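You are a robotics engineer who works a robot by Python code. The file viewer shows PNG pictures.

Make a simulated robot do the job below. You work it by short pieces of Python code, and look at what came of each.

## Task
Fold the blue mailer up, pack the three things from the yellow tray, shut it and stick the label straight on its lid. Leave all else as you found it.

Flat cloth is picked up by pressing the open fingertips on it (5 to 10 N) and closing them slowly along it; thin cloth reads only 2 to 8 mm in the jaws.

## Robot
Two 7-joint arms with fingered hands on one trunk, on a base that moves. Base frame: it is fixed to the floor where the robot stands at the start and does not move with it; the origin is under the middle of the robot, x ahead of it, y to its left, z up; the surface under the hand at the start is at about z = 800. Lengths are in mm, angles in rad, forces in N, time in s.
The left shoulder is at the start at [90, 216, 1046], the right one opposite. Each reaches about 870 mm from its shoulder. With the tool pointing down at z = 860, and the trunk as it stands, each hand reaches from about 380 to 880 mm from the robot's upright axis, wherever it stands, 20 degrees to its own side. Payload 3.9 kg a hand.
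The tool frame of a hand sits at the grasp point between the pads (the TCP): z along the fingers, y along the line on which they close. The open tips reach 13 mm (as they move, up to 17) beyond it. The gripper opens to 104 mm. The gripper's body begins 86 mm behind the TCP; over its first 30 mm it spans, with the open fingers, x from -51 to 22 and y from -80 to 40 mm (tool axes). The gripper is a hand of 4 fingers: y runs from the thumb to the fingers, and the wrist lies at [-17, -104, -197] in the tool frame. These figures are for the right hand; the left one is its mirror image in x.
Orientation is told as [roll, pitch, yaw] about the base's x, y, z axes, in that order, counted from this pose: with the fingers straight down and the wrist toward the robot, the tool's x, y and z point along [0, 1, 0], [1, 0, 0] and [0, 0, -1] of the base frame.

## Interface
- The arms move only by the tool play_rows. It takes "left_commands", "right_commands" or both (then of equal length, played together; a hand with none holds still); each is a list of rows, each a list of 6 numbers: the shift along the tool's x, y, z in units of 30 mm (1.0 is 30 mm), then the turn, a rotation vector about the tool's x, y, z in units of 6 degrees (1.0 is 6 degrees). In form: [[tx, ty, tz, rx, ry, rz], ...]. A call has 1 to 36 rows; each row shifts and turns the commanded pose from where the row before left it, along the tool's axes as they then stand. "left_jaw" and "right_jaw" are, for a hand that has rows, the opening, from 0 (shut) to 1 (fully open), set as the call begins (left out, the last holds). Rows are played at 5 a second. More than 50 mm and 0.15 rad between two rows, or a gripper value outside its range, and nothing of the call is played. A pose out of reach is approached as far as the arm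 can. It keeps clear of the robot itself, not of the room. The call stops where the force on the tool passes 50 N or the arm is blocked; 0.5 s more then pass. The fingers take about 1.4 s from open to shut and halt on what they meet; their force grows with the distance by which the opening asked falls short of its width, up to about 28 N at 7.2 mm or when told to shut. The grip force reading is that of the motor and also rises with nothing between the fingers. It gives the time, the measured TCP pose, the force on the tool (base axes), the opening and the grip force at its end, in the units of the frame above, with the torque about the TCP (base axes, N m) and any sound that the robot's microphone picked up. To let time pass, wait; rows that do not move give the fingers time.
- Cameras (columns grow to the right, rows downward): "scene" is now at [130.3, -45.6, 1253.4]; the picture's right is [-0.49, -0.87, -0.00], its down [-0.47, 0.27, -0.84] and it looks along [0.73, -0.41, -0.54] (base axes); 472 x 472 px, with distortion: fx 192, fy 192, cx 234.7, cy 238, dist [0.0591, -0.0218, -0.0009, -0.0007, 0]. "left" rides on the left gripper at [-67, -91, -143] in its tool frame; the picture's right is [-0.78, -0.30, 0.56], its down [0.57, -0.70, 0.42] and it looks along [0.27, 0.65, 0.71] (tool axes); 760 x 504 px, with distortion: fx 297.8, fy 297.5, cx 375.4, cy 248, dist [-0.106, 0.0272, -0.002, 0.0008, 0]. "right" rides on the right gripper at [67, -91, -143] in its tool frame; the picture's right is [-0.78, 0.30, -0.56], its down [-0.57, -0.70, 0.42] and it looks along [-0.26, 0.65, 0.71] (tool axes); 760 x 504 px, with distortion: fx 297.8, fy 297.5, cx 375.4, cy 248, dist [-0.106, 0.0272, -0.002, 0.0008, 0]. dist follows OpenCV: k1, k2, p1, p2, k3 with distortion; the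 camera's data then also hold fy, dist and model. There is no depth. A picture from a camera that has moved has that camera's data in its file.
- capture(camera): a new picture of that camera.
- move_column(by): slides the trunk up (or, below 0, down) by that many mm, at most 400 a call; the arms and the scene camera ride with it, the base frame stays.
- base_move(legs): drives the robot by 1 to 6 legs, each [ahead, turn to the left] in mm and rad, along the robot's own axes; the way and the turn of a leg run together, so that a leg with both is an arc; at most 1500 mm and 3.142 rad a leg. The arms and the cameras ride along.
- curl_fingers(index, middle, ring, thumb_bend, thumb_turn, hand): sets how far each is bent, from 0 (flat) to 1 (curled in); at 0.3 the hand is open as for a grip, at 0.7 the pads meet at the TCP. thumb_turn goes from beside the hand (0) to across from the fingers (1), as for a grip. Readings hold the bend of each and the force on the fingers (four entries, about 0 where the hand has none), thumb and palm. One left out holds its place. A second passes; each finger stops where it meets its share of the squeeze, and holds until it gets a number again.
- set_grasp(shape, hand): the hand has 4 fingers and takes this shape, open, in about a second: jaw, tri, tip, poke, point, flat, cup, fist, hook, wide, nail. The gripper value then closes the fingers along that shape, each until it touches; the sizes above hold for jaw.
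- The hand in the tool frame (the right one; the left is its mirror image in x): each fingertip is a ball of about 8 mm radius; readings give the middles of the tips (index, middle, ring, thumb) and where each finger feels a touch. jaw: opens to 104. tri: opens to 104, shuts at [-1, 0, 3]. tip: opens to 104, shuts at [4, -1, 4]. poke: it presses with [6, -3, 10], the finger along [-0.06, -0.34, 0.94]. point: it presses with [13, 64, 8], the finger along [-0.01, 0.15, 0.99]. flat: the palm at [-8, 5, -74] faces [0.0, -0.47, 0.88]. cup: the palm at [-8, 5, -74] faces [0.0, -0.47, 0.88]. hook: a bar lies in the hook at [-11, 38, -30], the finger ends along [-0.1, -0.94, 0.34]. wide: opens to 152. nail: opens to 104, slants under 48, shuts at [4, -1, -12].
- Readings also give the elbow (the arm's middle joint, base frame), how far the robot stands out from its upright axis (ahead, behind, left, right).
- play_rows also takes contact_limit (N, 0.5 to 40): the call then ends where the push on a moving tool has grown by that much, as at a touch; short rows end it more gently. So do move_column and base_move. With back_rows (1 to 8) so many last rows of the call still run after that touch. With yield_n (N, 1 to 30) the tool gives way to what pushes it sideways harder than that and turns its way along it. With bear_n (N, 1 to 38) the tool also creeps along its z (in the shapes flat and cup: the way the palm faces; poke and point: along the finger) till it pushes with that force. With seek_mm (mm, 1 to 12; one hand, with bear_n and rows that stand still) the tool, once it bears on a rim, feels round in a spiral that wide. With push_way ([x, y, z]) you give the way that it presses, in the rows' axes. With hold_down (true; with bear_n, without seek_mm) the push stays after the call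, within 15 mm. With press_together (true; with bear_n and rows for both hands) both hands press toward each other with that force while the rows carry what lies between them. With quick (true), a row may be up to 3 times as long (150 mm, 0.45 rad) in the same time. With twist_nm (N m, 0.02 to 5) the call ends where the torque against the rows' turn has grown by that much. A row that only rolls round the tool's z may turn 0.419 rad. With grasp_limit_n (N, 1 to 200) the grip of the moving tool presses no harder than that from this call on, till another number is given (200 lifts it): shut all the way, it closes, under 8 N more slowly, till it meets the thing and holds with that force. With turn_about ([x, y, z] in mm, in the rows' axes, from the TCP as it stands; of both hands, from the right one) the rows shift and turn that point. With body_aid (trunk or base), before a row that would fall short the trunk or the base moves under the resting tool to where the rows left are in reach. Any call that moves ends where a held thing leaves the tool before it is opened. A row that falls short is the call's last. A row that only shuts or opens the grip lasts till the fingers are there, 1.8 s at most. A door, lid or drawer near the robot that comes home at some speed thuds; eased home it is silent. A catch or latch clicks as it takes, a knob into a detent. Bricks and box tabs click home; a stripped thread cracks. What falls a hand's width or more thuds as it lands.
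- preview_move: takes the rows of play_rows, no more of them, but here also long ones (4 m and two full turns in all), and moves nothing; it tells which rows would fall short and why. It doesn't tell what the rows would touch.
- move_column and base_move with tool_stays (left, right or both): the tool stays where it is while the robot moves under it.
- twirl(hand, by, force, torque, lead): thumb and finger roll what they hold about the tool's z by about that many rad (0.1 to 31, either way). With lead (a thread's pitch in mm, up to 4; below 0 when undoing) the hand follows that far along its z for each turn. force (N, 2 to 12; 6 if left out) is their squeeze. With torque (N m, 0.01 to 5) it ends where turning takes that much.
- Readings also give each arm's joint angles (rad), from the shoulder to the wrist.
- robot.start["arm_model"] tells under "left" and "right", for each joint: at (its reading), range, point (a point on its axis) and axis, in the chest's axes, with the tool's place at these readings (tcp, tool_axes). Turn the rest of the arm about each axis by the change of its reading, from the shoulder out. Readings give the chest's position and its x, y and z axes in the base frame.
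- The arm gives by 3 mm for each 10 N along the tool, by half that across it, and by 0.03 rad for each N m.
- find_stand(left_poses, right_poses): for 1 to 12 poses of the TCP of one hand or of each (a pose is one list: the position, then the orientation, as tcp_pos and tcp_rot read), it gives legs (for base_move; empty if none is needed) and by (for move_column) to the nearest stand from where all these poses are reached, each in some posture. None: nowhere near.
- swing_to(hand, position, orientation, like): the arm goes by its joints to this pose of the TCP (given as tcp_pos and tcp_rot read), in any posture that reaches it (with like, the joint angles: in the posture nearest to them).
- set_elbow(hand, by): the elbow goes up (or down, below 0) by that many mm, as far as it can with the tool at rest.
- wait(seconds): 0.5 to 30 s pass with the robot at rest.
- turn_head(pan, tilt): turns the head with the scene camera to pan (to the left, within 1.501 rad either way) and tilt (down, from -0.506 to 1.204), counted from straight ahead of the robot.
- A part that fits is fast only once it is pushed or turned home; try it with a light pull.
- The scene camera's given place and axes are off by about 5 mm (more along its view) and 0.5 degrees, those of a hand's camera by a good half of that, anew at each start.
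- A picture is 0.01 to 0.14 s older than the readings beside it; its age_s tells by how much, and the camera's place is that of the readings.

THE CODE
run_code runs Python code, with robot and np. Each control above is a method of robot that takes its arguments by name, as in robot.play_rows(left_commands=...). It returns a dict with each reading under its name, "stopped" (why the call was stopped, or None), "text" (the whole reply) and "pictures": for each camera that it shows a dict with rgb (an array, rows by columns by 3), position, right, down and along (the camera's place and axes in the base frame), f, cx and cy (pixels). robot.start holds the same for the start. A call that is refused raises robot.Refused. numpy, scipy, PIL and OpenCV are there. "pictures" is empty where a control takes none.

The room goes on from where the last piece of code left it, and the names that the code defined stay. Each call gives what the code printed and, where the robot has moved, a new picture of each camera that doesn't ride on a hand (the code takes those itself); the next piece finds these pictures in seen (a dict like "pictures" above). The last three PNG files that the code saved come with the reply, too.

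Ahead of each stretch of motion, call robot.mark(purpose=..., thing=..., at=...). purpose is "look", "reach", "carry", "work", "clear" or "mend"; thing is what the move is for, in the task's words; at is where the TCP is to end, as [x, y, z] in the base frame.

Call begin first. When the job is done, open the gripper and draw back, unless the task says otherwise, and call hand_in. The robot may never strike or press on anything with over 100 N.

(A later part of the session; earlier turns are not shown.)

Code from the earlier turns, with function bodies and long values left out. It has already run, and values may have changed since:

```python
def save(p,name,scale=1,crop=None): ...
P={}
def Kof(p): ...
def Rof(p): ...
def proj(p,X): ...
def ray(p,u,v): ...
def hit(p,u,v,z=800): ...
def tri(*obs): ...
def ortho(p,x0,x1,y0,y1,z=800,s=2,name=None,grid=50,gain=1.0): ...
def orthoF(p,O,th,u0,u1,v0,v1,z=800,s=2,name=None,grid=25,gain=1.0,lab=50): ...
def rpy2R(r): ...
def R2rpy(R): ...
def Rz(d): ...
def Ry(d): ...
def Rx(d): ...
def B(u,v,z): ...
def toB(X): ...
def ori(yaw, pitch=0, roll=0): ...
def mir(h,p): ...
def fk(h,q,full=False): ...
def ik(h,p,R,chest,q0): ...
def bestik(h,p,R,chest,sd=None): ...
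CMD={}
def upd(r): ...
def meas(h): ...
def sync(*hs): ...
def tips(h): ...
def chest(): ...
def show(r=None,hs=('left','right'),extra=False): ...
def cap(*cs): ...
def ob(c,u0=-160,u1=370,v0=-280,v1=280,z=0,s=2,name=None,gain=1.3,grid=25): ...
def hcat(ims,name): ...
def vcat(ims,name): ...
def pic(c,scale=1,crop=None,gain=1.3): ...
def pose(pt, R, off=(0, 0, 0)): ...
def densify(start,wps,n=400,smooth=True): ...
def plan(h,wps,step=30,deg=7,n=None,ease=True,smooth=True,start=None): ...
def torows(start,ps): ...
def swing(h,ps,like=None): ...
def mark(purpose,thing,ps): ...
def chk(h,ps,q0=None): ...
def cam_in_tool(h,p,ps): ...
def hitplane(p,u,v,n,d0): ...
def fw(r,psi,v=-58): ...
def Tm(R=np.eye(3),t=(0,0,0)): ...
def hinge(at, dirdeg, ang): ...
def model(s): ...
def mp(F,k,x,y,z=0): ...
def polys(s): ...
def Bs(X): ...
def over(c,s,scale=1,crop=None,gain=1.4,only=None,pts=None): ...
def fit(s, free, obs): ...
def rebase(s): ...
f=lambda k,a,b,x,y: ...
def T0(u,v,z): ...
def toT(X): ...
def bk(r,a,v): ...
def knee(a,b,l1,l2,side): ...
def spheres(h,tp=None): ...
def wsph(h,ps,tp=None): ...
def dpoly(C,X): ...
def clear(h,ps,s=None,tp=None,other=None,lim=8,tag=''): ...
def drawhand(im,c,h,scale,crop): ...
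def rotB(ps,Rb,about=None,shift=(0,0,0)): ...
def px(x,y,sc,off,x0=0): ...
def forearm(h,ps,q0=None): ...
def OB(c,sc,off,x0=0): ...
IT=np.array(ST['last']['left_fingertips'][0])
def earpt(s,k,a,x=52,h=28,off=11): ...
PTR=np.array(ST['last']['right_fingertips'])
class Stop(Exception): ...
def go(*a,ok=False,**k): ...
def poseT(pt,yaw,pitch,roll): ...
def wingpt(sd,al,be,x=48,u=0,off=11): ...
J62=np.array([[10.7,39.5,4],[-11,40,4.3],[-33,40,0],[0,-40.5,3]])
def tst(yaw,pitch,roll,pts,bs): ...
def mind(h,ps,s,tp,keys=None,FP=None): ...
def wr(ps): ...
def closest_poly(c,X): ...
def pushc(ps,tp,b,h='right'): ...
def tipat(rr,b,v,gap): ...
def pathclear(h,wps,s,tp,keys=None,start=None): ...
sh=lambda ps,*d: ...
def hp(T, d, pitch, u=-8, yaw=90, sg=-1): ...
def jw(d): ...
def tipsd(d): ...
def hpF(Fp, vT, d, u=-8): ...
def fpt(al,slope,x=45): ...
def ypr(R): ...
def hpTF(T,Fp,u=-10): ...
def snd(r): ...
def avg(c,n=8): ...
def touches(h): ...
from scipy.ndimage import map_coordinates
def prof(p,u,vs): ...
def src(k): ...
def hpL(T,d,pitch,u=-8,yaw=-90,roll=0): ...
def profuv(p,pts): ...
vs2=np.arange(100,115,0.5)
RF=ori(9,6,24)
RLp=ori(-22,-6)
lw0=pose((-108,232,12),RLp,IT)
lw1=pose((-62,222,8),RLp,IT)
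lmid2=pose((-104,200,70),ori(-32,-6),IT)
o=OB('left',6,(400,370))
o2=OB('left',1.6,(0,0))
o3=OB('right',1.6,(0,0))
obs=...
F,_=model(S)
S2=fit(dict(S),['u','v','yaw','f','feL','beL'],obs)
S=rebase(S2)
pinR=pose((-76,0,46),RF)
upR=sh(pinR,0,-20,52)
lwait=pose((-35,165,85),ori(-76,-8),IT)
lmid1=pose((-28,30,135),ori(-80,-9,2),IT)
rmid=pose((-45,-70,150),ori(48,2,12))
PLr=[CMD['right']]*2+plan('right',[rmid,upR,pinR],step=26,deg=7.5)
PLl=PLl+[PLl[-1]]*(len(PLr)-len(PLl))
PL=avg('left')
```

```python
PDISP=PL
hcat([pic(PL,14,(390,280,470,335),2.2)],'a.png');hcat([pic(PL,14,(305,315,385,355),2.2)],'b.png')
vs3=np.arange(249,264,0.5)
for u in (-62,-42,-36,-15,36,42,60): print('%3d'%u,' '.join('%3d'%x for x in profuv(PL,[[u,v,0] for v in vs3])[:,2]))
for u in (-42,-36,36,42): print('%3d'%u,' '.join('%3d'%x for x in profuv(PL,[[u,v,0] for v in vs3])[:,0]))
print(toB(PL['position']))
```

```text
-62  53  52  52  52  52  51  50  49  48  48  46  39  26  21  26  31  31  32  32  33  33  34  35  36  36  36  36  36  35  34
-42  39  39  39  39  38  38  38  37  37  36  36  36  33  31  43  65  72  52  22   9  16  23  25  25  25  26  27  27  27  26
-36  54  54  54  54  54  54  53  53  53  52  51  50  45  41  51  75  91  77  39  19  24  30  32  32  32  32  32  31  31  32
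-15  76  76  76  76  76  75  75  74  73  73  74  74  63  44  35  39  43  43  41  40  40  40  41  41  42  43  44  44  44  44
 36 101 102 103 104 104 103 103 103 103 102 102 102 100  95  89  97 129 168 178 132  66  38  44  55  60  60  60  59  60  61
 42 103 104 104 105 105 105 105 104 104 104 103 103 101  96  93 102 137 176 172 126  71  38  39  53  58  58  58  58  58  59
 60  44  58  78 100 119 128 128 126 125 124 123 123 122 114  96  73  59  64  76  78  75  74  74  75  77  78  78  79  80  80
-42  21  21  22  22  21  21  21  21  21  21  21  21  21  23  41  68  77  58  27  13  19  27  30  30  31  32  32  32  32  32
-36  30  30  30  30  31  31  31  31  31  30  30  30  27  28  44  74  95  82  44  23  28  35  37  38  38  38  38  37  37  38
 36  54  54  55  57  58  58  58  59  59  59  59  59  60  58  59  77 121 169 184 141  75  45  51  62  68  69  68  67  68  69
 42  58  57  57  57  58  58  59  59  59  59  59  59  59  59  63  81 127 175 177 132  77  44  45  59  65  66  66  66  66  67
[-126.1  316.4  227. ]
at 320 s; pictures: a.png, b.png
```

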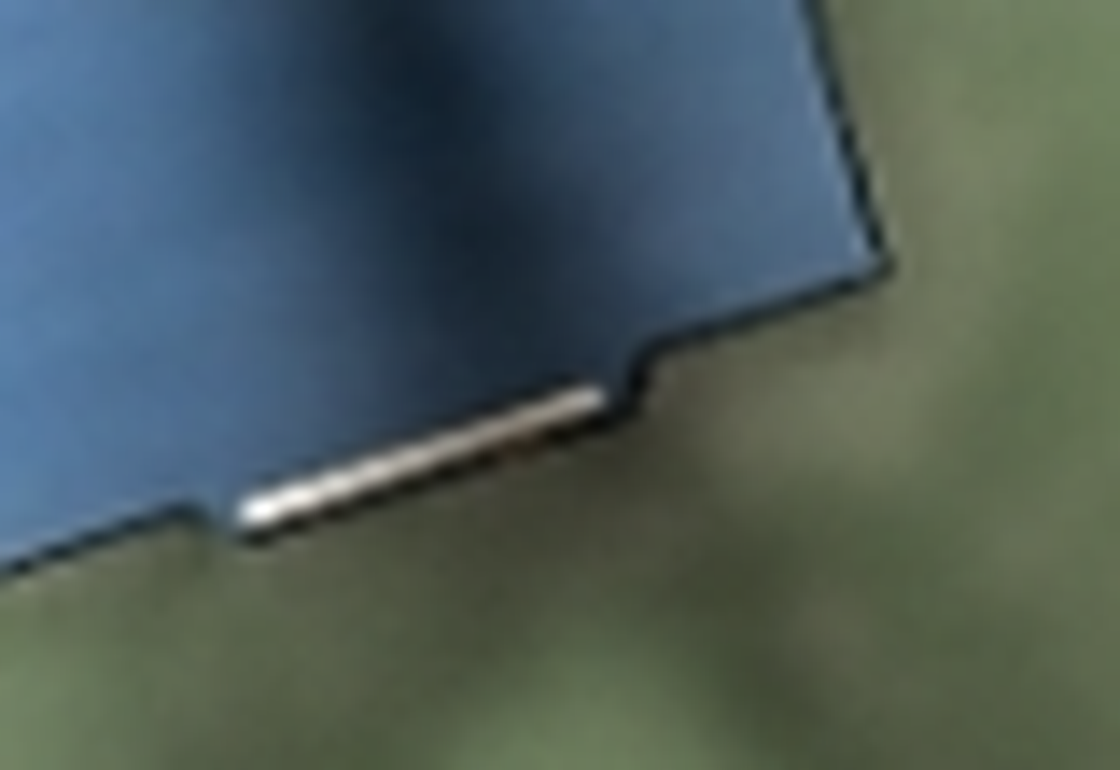

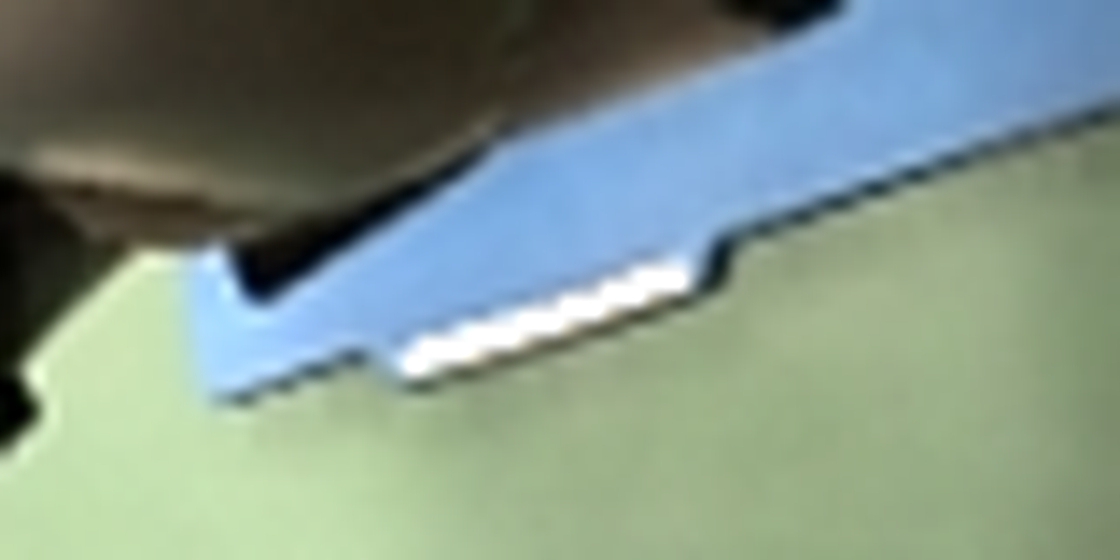

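```python
sync('right'); p0=CMD['right']
def tiltR(a,dv,yw): 
    ps=rotB(p0,Ry(a),about=(74.75,0,-2.5)); return rotB(ps,Rz(yw),shift=(0,dv,0))
Wp=[tiltR(1.5,-40,-6),tiltR(4,-85,-7),tiltR(10.5,-100,-5)]
print([toB(w[0]).round() for w in Wp])
r=go(right=Wp,preview=True)
if 'every row' in r['text']:
    mark('carry','blue mailer',Wp[-1])
    r=go(right=Wp,step=12,deg=3,hold=1,ok=True);snd(r)
    St=dict(S,v=-100,ry=10.5,z=13,u=1)
    cap();hcat([over('left',St,1.5,None,2.0,only=['base','oL','iL','f'])],'b.png');hcat([over('right',St,1.5,None,1.8,only=['base','oL','iL','f','b'])],'c.png')
```

```text
[array([-75., -40.,  48.]), array([-72., -85.,  55.]), array([ -65., -100.,   71.])]
6 rows: every row is in reach
right fingertips at the last pose, as now bent (base frame): [[473.0, -386.0, 875.0], [472.0, -403.0, 869.0], [467.0, -420.0, 863.0], [459.0, -392.0, 874.0]]
t 323.1 stopped: None
   right_touch : [[8.2, 0.5, 5.2], [-11.1, -1.1, 2.8], [-29.0, -2.3, 0.8], [0.3, -3.1, 1.5]]
   right joints allow a turn about the tool's z of : [2.269, -3.491]
right tcpB [-66.  -99.2  73.3] err [-1.2  1.1  2.2] 0.4deg F [-0.2  0.2 -0.2] w 0.1 ff [17.3, 5.2, 4.0, 0.0, 27.2, 0.0] q [ 0.16  1.14 -0.54  2.19  1.09 -0.84  0.62]
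   tips [[-61.0, -90.7, 71.0], [-61.2, -108.7, 66.3], [-62.8, -126.1, 60.1], [-73.9, -98.4, 70.8]] elbow [-489. -297.  283.]
SOUND: []
at 323 s; pictures: scene, b.png, c.png
```

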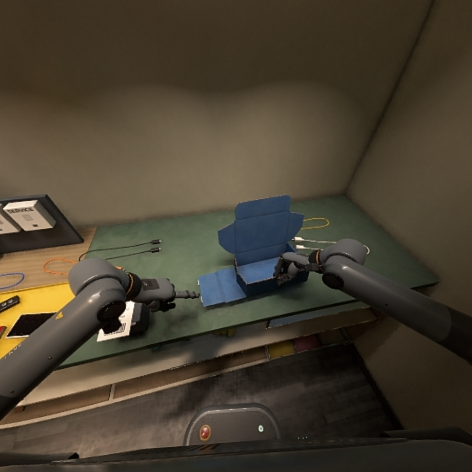

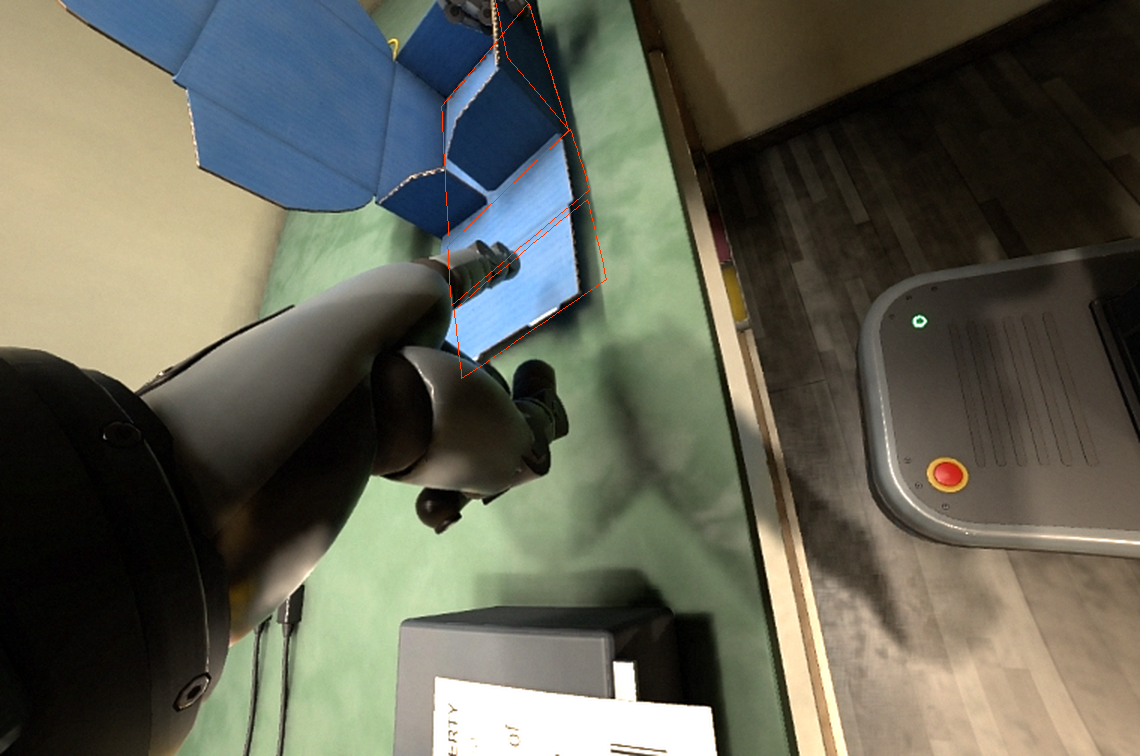

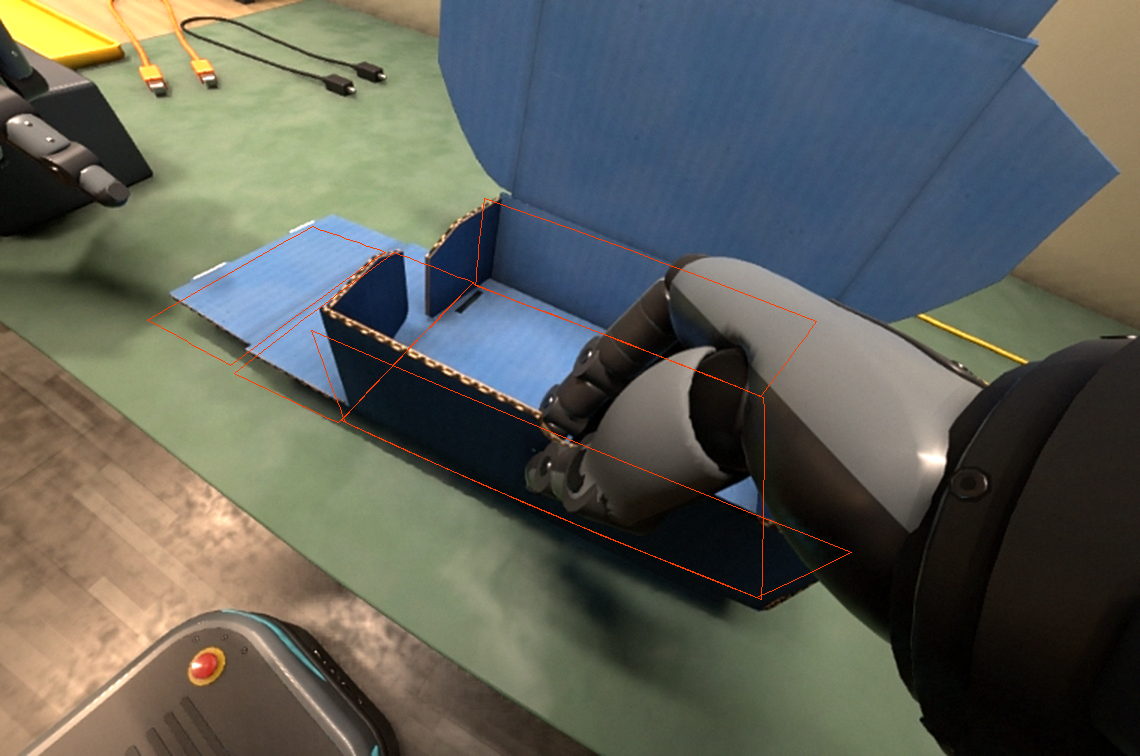

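```python
o2=OB('left',1.5,(0,0)); o3=OB('right',1.5,(0,0))
obs=[o2('iL',66.5,69,579,292),o2('oL',68.5,75.5,572,202),o2('f',67.5,-110.5,497,67),o2('b',68,110.5,379,200),o2('lid',143.5,102,175,78),o3('iL',66.5,69,171,293),o3('iL',66.5,-69,331,214),o3('f',67.5,-110.5,325,307),o3('b',68,110.5,500,196),o3('lid',143.5,-102,1036,41),o3('base',-73.5,-113,762,606)]
F,_=model(St)
for c,k,a,b,x,y in obs: print(k,a,b,(proj(P[c],Bs(mp(F,k,a,b)))[0]-[x,y]).round(1))
St=fit(dict(St,yaw=-5,b=86),['u','v','z','yaw','ry','rx','f','b','oL'],obs)
F,_=model(St);print('wing tip',mp(F,'iL',66.5,69,-2.5),mp(F,'iL',66.5,40,-2.5),mp(F,'iL',66.5,0,-2.5))
```

```text
iL 66.5 69 [18.5 -8.5]
oL 68.5 75.5 [11.9 -8.2]
f 67.5 -110.5 [ 7.3 -6.1]
b 68 110.5 [0.9 4.4]
lid 143.5 102 [0.3 2.7]
iL 66.5 69 [-15.6  18.1]
iL 66.5 -69 [-12.6   8.7]
f 67.5 -110.5 [-9.  15.7]
b 68 110.5 [-10.6   1.4]
lid 143.5 -102 [-23.7   1.9]
base -73.5 -113 [-0.2 -4.4]
{'u': 2.8, 'v': -102.9, 'z': 15.4, 'yaw': -3.5, 'ry': 10.9, 'rx': -0.9, 'f': 85.2, 'b': 92.2, 'oL': 2.0} res [-1.2 -0.2 -0.6 -1.5 -2.   1.2 -2.5  2.9 -0.  -0.6 -1.4  1.5  2.   0.8 -0.8  1.5 -1.   0.2  0.1  0.1 -0.1  0.4]
wing tip [-48.9 154.9  26.8] [-20.4 153.1  21.4] [ 18.8 150.6  13.8]
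at 323 s; pictures: none, as the robot has not moved
```

```python
W0=[pose((-37,186,30),ori(-80,-9),IT),pose((-37,177,9),ori(-82,-9),IT)]
W=[pose((-37,152,8.5),ori(-82,-8),IT),pose((-34,133,20),ori(-84,-2),IT),pose((-24,123,30),ori(-86,6),IT)]
for ps in W0+W: clear('left',ps,None,PTR,lim=40);
forearm('left',W0[1])
r=go(left=W0+W,preview=True)
if 'every row' in r['text']:
    mark('reach','left side wall of the blue mailer',W[-1])
    r=go(left=W0+W,step=13,deg=4)
    Rhold=tiltR(0,-100,-5)
    Rpress=rotB(Rhold,np.eye(3),shift=(3.5,0,-10))
    mark('work','front wall of the blue mailer',Rhold)
    r=go(right=[tiltR(5,-100,-5),rotB(Rhold,np.eye(3),shift=(0,0,-3)),Rpress],step=8,deg=3,hold=2,ok=True);snd(r)
    St=dict(S,v=-103,yaw=-3.5,u=0.5,oL=20,f=88,b=91)
    cap();hcat([over('left',St,1.5,None,2.0,only=['base','oL','iL','f'])],'b.png');hcat([over('right',St,1.5,None,1.8,only=['base','oL','iL','f','b'])],'c.png')
```

```text
left [-37. 286.  21.] ['table:index2 24', 'dispenser:ring2 15']
 left [-34. 277.   0.] ['table:index2 3', 'dispenser:ring2 24']
 left [-34. 252.  -2.] ['table:index2 3', 'dispenser:wrist 39']
 left [-27. 231.  -1.] ['table:thumb 11', 'dispenser:wrist 39']
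 left [-13. 217.  -4.] ['table:thumb 11', 'dispenser:wrist 27']
   forearm ik err 0 disp 92 wrist [-27. 351. 210.]
   forearm now err 0 disp 92 wrist [-27. 351. 210.]
8 rows: every row is in reach
left fingertips at the last pose, as now bent (base frame): [[534.0, -179.0, 833.0], [567.0, -70.0, 835.0], [585.0, -67.0, 841.0], [545.0, -109.0, 821.0]]
t 326.6 stopped: None
   left_touch : [[-10.3, 70.8, -53.5], None, None, None]
   right_touch : [[8.6, 0.7, 5.2], [-10.1, -1.4, 3.9], [-29.0, -4.1, -0.3], [-0.7, -3.3, 1.7]]
   left joints allow a turn about the tool's z of : [4.014, -1.745]
left tcpB [-13.2 214.8  -3. ] err [ 0.1 -2.   1.2] 0.3deg F [ 0.3 -0.5  0.1] w 51.4 ff [0.6, 0.0, 0.0, 0.0, 0.1, 0.0] q [-0.04  0.8  -0.42  2.12  1.12 -1.02 -0.65]
   tips [[-22.2, 125.1, 24.7], [-2.9, 232.3, 33.1], [13.3, 237.1, 37.7], [-20.0, 191.1, 18.5]] elbow [-265.  576.  199.]
t 328.9 stopped: None
   left_mean force : [0.15, 0.03, -0.96]
   left_touch : [[-19.2, 101.1, -36.1], None, None, None]
   right_mean force : [-3.86, -0.41, 13.46]
   right_touch : [[7.9, 0.8, 3.5], [-10.3, -2.6, 2.6], [-29.8, -5.2, -1.2], [0.8, -2.7, 2.7]]
   right joints allow a turn about the tool's z of : [1.745, -0.175]
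   heard : click, click
right tcpB [-74.8 -98.6  45.3] err [-2.5  1.7 10.9] 0.3deg F [-2.6 -0.8 14.2] w 0.1 ff [19.3, 3.0, 3.7, 0.1, 29.1, 0.0] q [-0.03  1.1  -0.53  2.19  0.87 -0.6   0.55]
   tips [[-69.6, -89.8, 44.6], [-69.6, -107.0, 38.2], [-70.6, -125.1, 35.4], [-82.6, -96.2, 41.7]] elbow [-529. -281.  267.]
SOUND: ['heard: click, click']
at 329 s; pictures: scene, b.png, c.png
```

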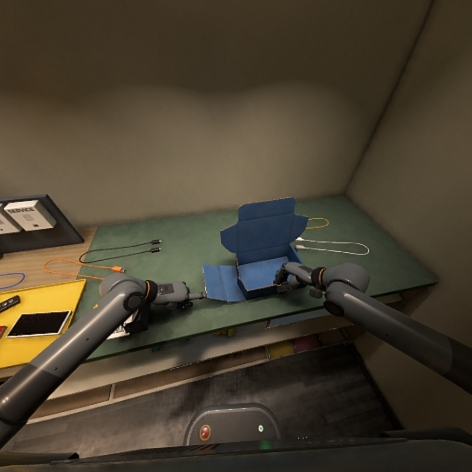

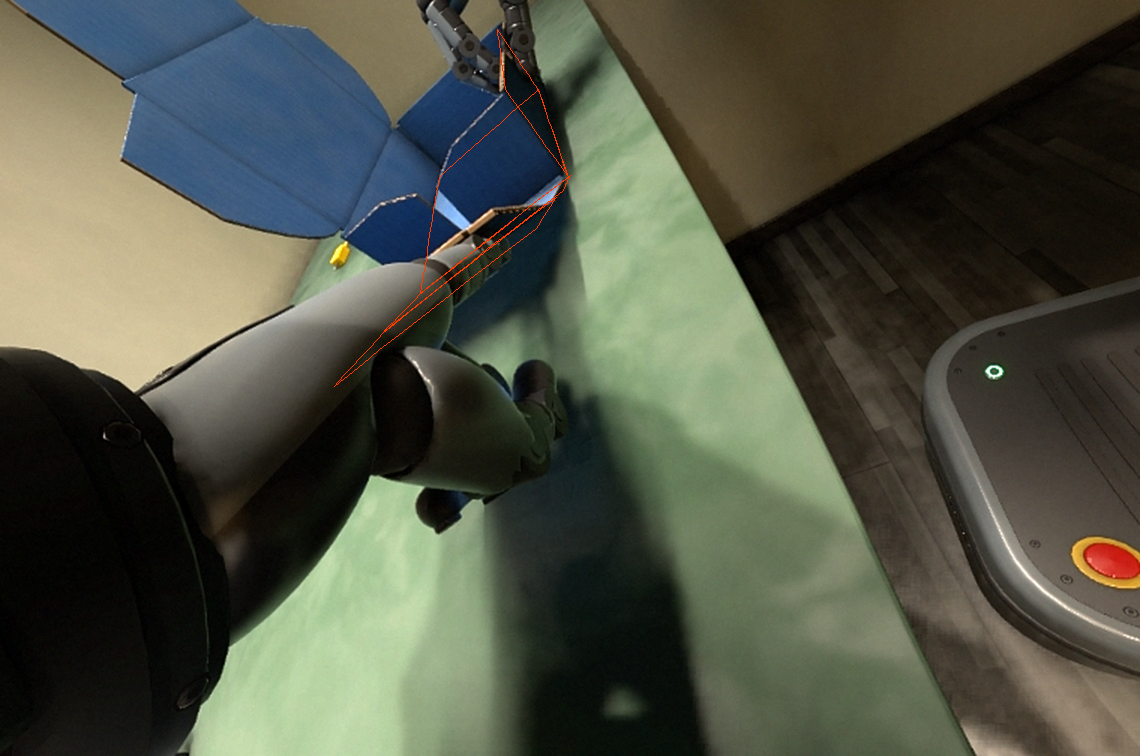

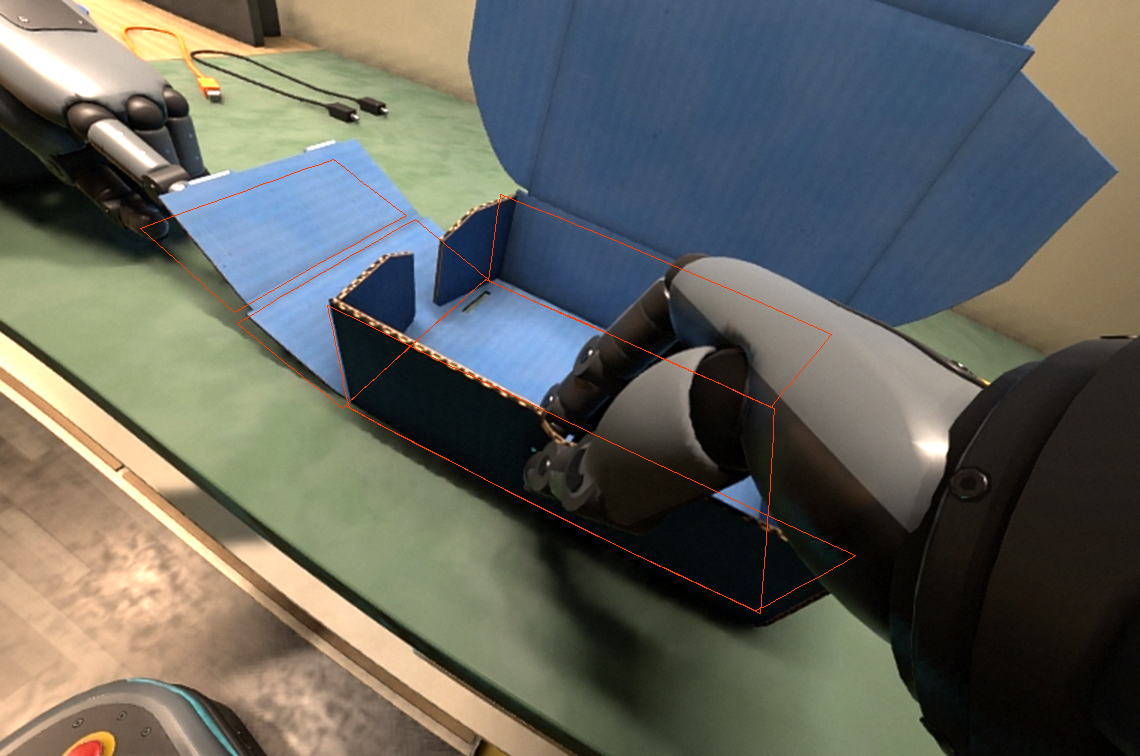

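```python
o2=OB('left',1.5,(0,0)); o3=OB('right',1.5,(0,0))
obs=[o2('iL',66.5,69,494,211),o2('f',67.5,-110.5,503,95),o2('b',68,110.5,346,232),o2('lid',143.5,102,124,82),o2('base',-73.5,113,566,177),o3('iL',66.5,69,162,194),o3('iL',66.5,-69,356,140),o3('f',67.5,-110.5,332,302),o3('b',68,110.5,517,195),o3('lid',143.5,-102,1031,47),o3('oL',68.5,75.5,247,313),o3('base',-73.5,113,349,402),o3('base',73.5,113,497,277),o3('feL',70,50,413,256),o3('beL',70,-50,441,240)]
St=fit(dict(St,iL=10,b=86),['u','v','yaw','f','b','oL','iL','feL','beL','lid'],obs)
S=rebase(St);show()
hcat([over('right',S,2,(0,40,560,440),1.8,only=['base','oL','iL','f','b','feL','beL','dL','lid'])],'c.png')
```

```text
{'u': -0.8, 'v': -105.4, 'yaw': -6.1, 'f': 87.4, 'b': 85.2, 'oL': 22.0, 'iL': 10.1, 'feL': 79.0, 'beL': 83.4, 'lid': -0.0} res [-1.2 -1.2 -1.  -0.8 -2.1  5.   2.1  0.8 -1.7  3.  -3.3  2.9 -0.2  0.4 -0.3 -0.8 -0.6 -1.2  1.3  6.3  0.5  0.2  0.2 -1.3 -1.2  2.3  0.4 -1.4 -1.2  2.2]
frame {'O': array([ 530.4, -407. ,  803. ]), 'th': -12.7}
left tcpB [-47.3 317.8  -3.2] err [-0.6 -1.3  1. ] 0.4deg F [ 0.1  0.7 -0.9] w 60.3 ff [1.3, 0.1, 0.0, 0.0, 0.0, 0.1] q [-0.04  0.8  -0.42  2.12  1.12 -1.03 -0.64]
   tips [[-47.3, 220.9, 35.4], [-38.9, 336.2, 32.9], [-23.3, 342.7, 37.6], [-51.5, 293.5, 18.2]] elbow [-334.  648.  201.]
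right tcpB [-74.3  -1.1  45.3] err [-2.7  1.4 10.9] 0.3deg F [-2.5 -1.1 14.2] w 0.1 ff [19.3, 3.0, 3.7, 0.1, 29.1, 0.0] q [-0.03  1.1  -0.53  2.19  0.87 -0.6   0.55]
   tips [[-70.1, 8.2, 44.6], [-68.3, -8.9, 38.2], [-67.3, -27.0, 35.4], [-82.3, 0.4, 41.7]] elbow [-506. -231.  267.]
at 329 s; pictures: c.png
```

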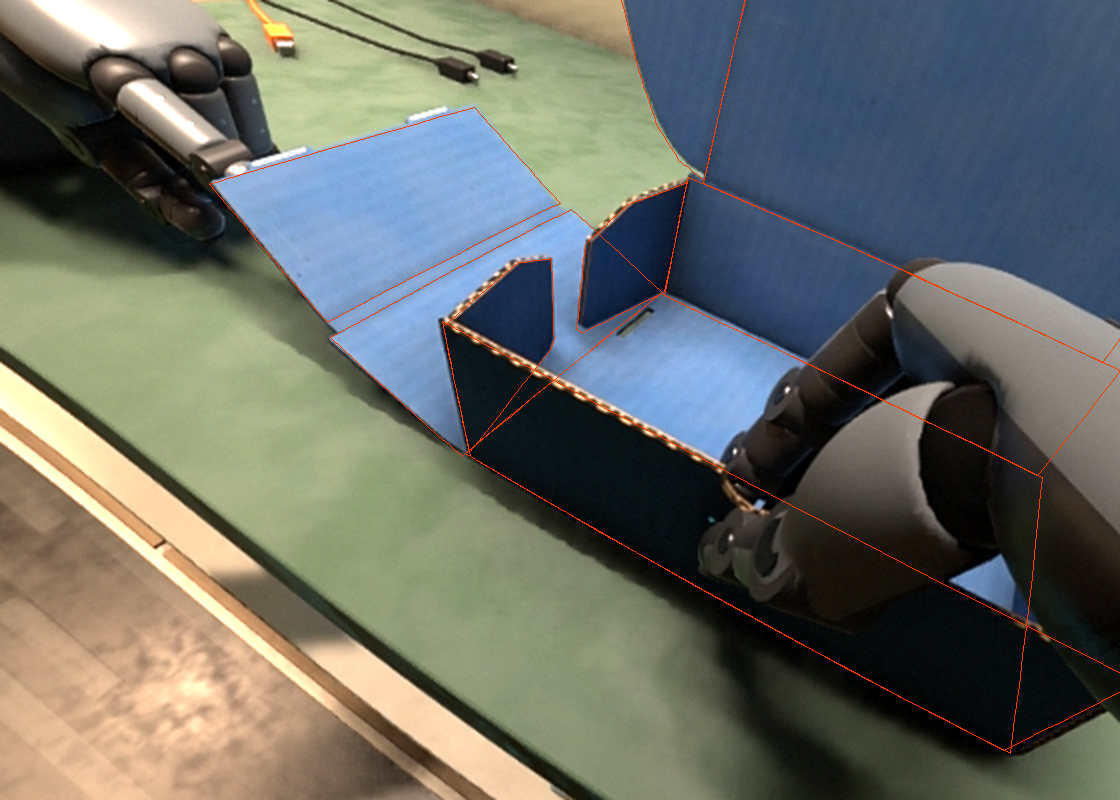

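```python
M62L=np.array([11,40,4.3])
W1=[pose(wingpt('L',al,9,x,u,off),ori(yw,pt),IT) for al,x,u,off,pt,yw in [(37,40,-30,18,14,-84),(57,42,-16,14,24,-88)]]
W2=[pose(wingpt('L',81,6,46,4,12),ori(-90,27),M62L)]
for ps in W1: clear('left',ps,dict(S,oL=0,iL=0),PTR,lim=25);forearm('left',ps)
clear('left',W2[0],dict(S,oL=81,iL=6),J62,lim=25);forearm('left',W2[0])
r=go(left=W1+W2+[pose(wingpt('L',91,90,48,4,10),ori(-90,27),M62L),hpL((119,12),30,3)],preview=True,step=20)
if 'every row' in r['text']:
    mark('work','left side wall of the blue mailer',W2[-1])
    r=go(left=W1,right=[sh(CMD['right'],2.5,0,-1)],step=15,quiet=True)
    r=go(left=W2,step=14,n=7,left_jaw=0.62,hold=2,ok=True)
    show(None,('right',))
    cap();S.update(oL=82,iL=7,feL=88,beL=88,f=88.5)
    hcat([over('right',S,2,(0,0,560,400),1.8,only=['base','oL','iL','f','b','feL','beL'])],'c.png');hcat([over('left',S,1.4,None,2.0,only=['base','oL','iL','f'])],'b.png')
```

```text
left [-22. 301.  15.] []
   forearm ik err 0 disp 62 wrist [-21. 451. 180.]
   forearm now err 0 disp 62 wrist [-21. 451. 180.]
 left [ -2. 261.  34.] []
   forearm ik err 0 disp 53 wrist [  9. 437. 171.]
   forearm now err 0 disp 53 wrist [  9. 437. 171.]
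 left [ -7. 176. 105.] ['iL:middle2 -1']
   forearm ik err 0 disp 101 wrist [ 10. 359. 232.]
   forearm now err 0 disp 105 wrist [ 10. 359. 232.]
20 rows: every row is in reach
left fingertips at the last pose, as now bent (base frame): [[507.0, -399.0, 858.0], [559.0, -293.0, 856.0], [577.0, -294.0, 862.0], [531.0, -326.0, 840.0]]
t 334.9 stopped: None
   left_mean force : [-0.08, 0.7, -0.08]
   left_touch : [None, [11.2, 58.5, -3.3], None, None]
   right_mean force : [-4.41, -0.44, 14.88]
   right_touch : [[7.5, 2.1, 4.0], [-10.2, -2.0, 2.8], [-28.0, -5.1, -0.7], [-1.2, -4.0, 3.1]]
   left joints allow a turn about the tool's z of : [2.967, -1.92]
left tcpB [ -7.6 175.  103.4] err [-0.6 -1.3 -1.2] 0.3deg F [0.1 1.1 0.5] w 66.0 ff [0.1, 0.9, 0.1, 0.0, 0.0, 0.0] q [ 0.27  0.6  -0.43  1.98  1.43 -1.02 -0.77]
   tips [[-16.8, 137.8, 117.3], [3.9, 136.9, 118.2], [26.3, 139.1, 121.3], [-7.7, 210.1, 82.4]] elbow [-255.  582.  184.]
right tcpB [-69.9  -1.4  43.6] err [-0.8  1.  10.2] 0.6deg F [-3.4 -1.1 15. ] w 0.1 ff [21.7, 2.2, 2.3, 0.1, 29.8, 0.0] q [-0.02  1.09 -0.54  2.18  0.87 -0.6   0.55]
   tips [[-65.7, 7.9, 42.9], [-63.9, -9.3, 36.5], [-64.6, -28.1, 32.6], [-77.9, 0.1, 40.0]] elbow [-502. -229.  265.]
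at 335 s; pictures: scene, c.png, b.png
```

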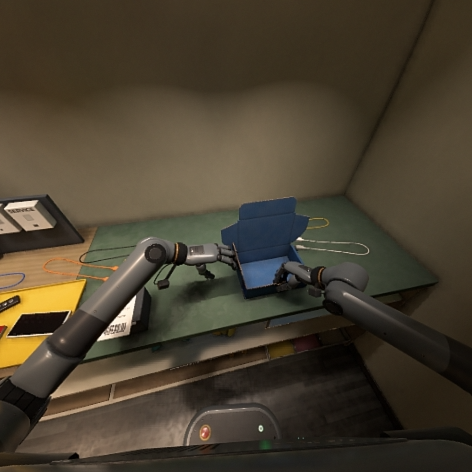

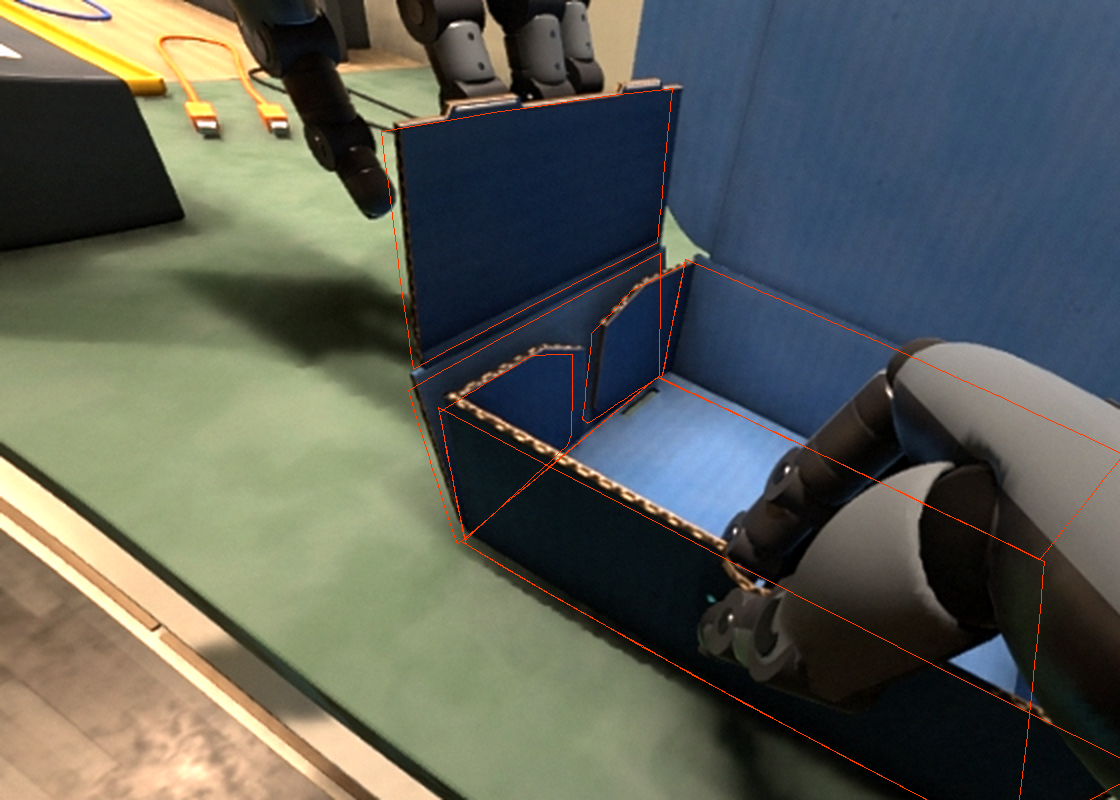

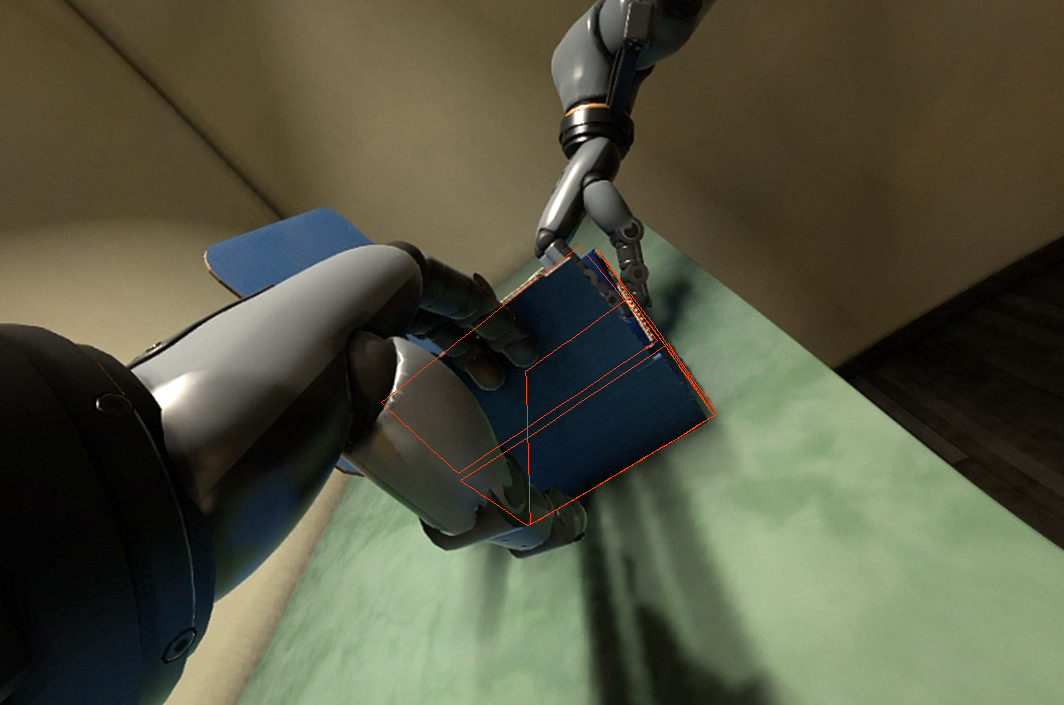

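```python
S.update(u=2);S=rebase(S)
Wf=[pose(wingpt('L',al,be,x,4,off),ori(-90,pt),M62L) for al,be,x,off,pt in [(90,18,47,13,27),(91,45,48,11,27),(91,70,49,10,27),(91,94,49,9,25)]]
print([wingpt('L',al,be,48,4,10).round() for al,be in [(90,18),(91,45),(91,70),(91,94)]])
clear('left',Wf[-1],dict(S,oL=91,iL=94),J62,other=(meas('right'),None),lim=15)
mark('work','left side wall of the blue mailer',Wf[-1])
r=go(left=Wf,right=[sh(CMD['right'],-2.5,0,0)],step=9,hold=1,ok=True);snd(r)
cap();S.update(oL=91,iL=90,feL=90,beL=92,f=89)
hcat([over('right',S,2,(0,0,560,400),2.6,only=['base','oL','iL','f','b','feL','beL'])],'c.png');hcat([over('left',S,1.4,None,2.0,only=['base','oL','iL','f'])],'b.png')
```

```text
frame {'O': array([ 532.4, -407.4,  803. ]), 'th': -12.7}
[array([  4., 107., 123.]), array([  4.,  82., 115.]), array([ 4., 66., 98.]), array([ 4., 59., 78.])]
 left [-7. 96. 64.] ['feL:thumb 8', 'beL:thumb 13', 'oL:thumb 9', 'iL:middle2 -2']
t 338.0 stopped: None
   left_touch : [None, [10.9, 39.6, 13.1], None, None]
   right_touch : [[7.9, 2.4, 3.8], [-10.1, -1.1, 4.7], [-27.4, -4.6, 1.0], [-0.7, -3.5, 3.8]]
   left joints allow a turn about the tool's z of : [2.967, -1.222]
   right joints allow a turn about the tool's z of : [1.745, -0.175]
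left tcpB [-4.9 93.7 65.7] err [ 2.1 -2.1  1.5] 0.4deg F [-0.3  1.   1.3] w 65.2 ff [0.0, 1.8, 0.1, 0.0, 0.0, 0.1] q [ 0.39  0.43 -0.61  1.79  1.26 -0.94 -0.74]
   tips [[-15.7, 55.7, 79.3], [6.5, 55.3, 79.6], [28.9, 57.4, 82.9], [-4.9, 129.3, 45.5]] elbow [-234.  520.  174.]
right tcpB [-72.4  -1.3  43.5] err [ 1.3  1.2 10.1] 0.7deg F [-1.  -0.  15.1] w 0.1 ff [25.1, 1.6, 2.9, 0.0, 29.4, 0.1] q [-0.02  1.09 -0.53  2.19  0.87 -0.6   0.56]
   tips [[-68.1, 8.0, 42.8], [-65.6, -8.8, 35.7], [-66.0, -27.0, 33.0], [-80.8, -1.1, 40.9]] elbow [-505. -230.  262.]
SOUND: []
at 338 s; pictures: scene, c.png, b.png
```

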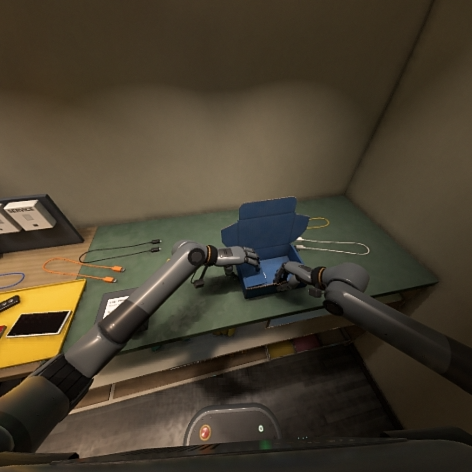

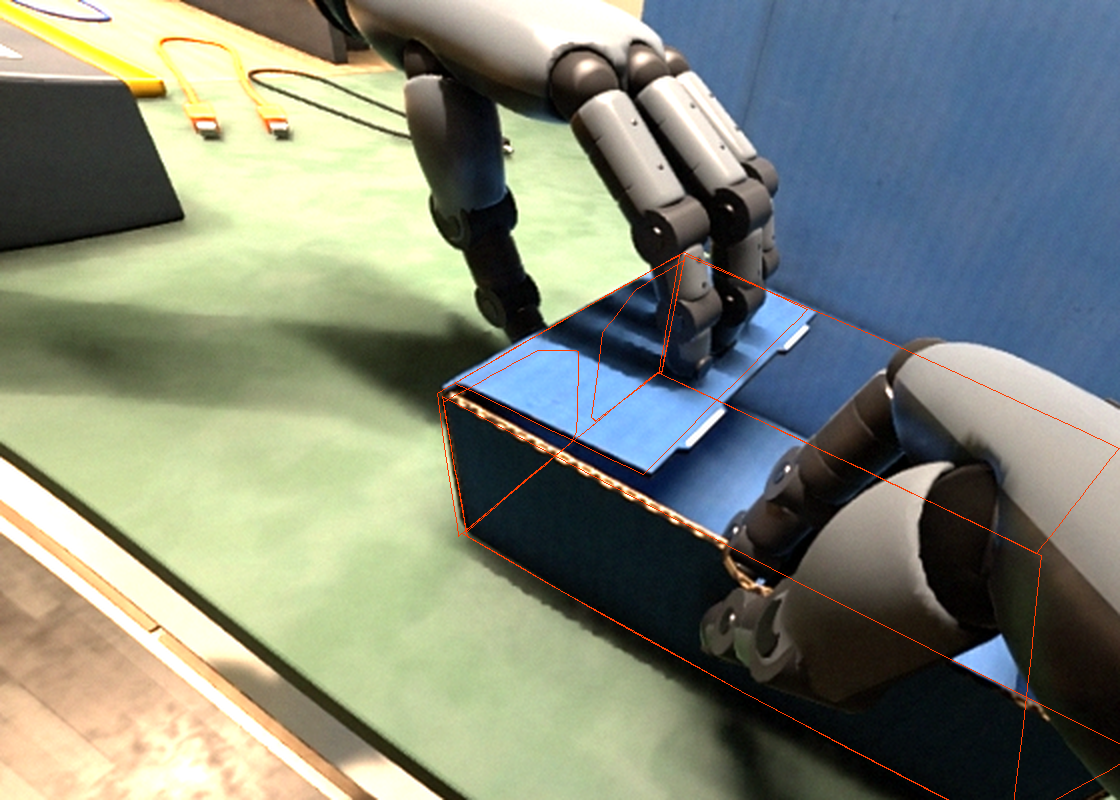

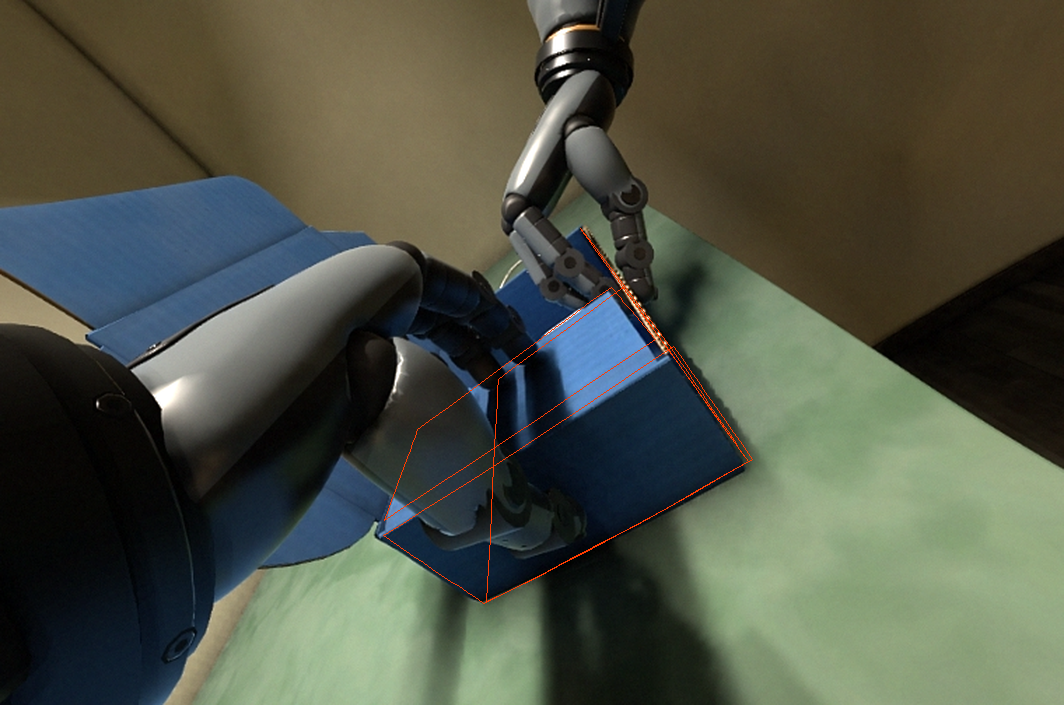

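```python
def hpFL(Fp,pitch,d=58,u=-7): return pose((u,Fp[0],Fp[1]),ori(-90,pitch),(0,d/2,4))
Wd=[hpFL((60,64),17),hpFL((62,50),9),hpFL((67,34),3),hpFL((76,17.5),0)]
print([toB(w[0]).round() for w in Wd])
mark('work','left side wall of the blue mailer',Wd[-1])
r=go(left=Wd,step=8,deg=4,left_jaw=jw(58),ok=True);snd(r);show(None,('right',))
cap();S.update(oL=90,iL=160)
hcat([over('right',S,3,(140,120,480,380),3.0,only=['base','iL'])],'c.png');hcat([over('left',S,1.4,None,2.0,only=['base','oL','f'])],'b.png')
```

```text
[array([-7., 89., 59.]), array([-7., 91., 49.]), array([-7., 96., 36.]), array([ -7., 105.,  22.])]
t 340.3 stopped: stopped in row 10 (left hand): the held thing left the tool; the commanded pose is now the measured one
   left_touch : [[-9.5, 25.1, 8.0], [10.6, 24.4, 7.8], None, None]
   right_touch : [[7.3, 1.5, 4.3], [-10.6, -1.2, 2.9], [-29.0, -2.8, 0.7], [-0.6, -1.8, 2.1]]
   left joints allow a turn about the tool's z of : [2.793, -1.571]
   stopped in row 10 (left hand) : the held thing left the tool; the commanded pose is now the measured one
left tcpB [-6.8 97.  31.1] err [0. 0. 0.] 0.0deg F [ 0.  -1.   0.6] w 42.9 ff [0.4, 0.9, 0.1, 0.1, 0.0, 0.0] q [ 0.58  0.4  -0.8   1.71  0.97 -1.15 -0.43]
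   tips [[-17.1, 65.5, 27.2], [3.5, 66.6, 27.9], [25.4, 66.4, 32.4], [-6.1, 127.3, 27.7]] elbow [-196.  492.  194.]
SOUND: []
right tcpB [-70.9  -3.7  44.3] err [ 2.7 -1.2 10.9] 1.1deg F [1.1 1.1 2.8] w 0.1 ff [21.9, 2.0, 4.2, 0.0, 27.2, 0.0] q [-0.03  1.09 -0.53  2.19  0.86 -0.6   0.56]
   tips [[-66.6, 5.6, 43.6], [-63.6, -11.5, 38.1], [-63.5, -30.2, 31.4], [-79.3, -3.4, 41.7]] elbow [-508. -232.  261.]
at 340 s; pictures: scene, c.png, b.png
```

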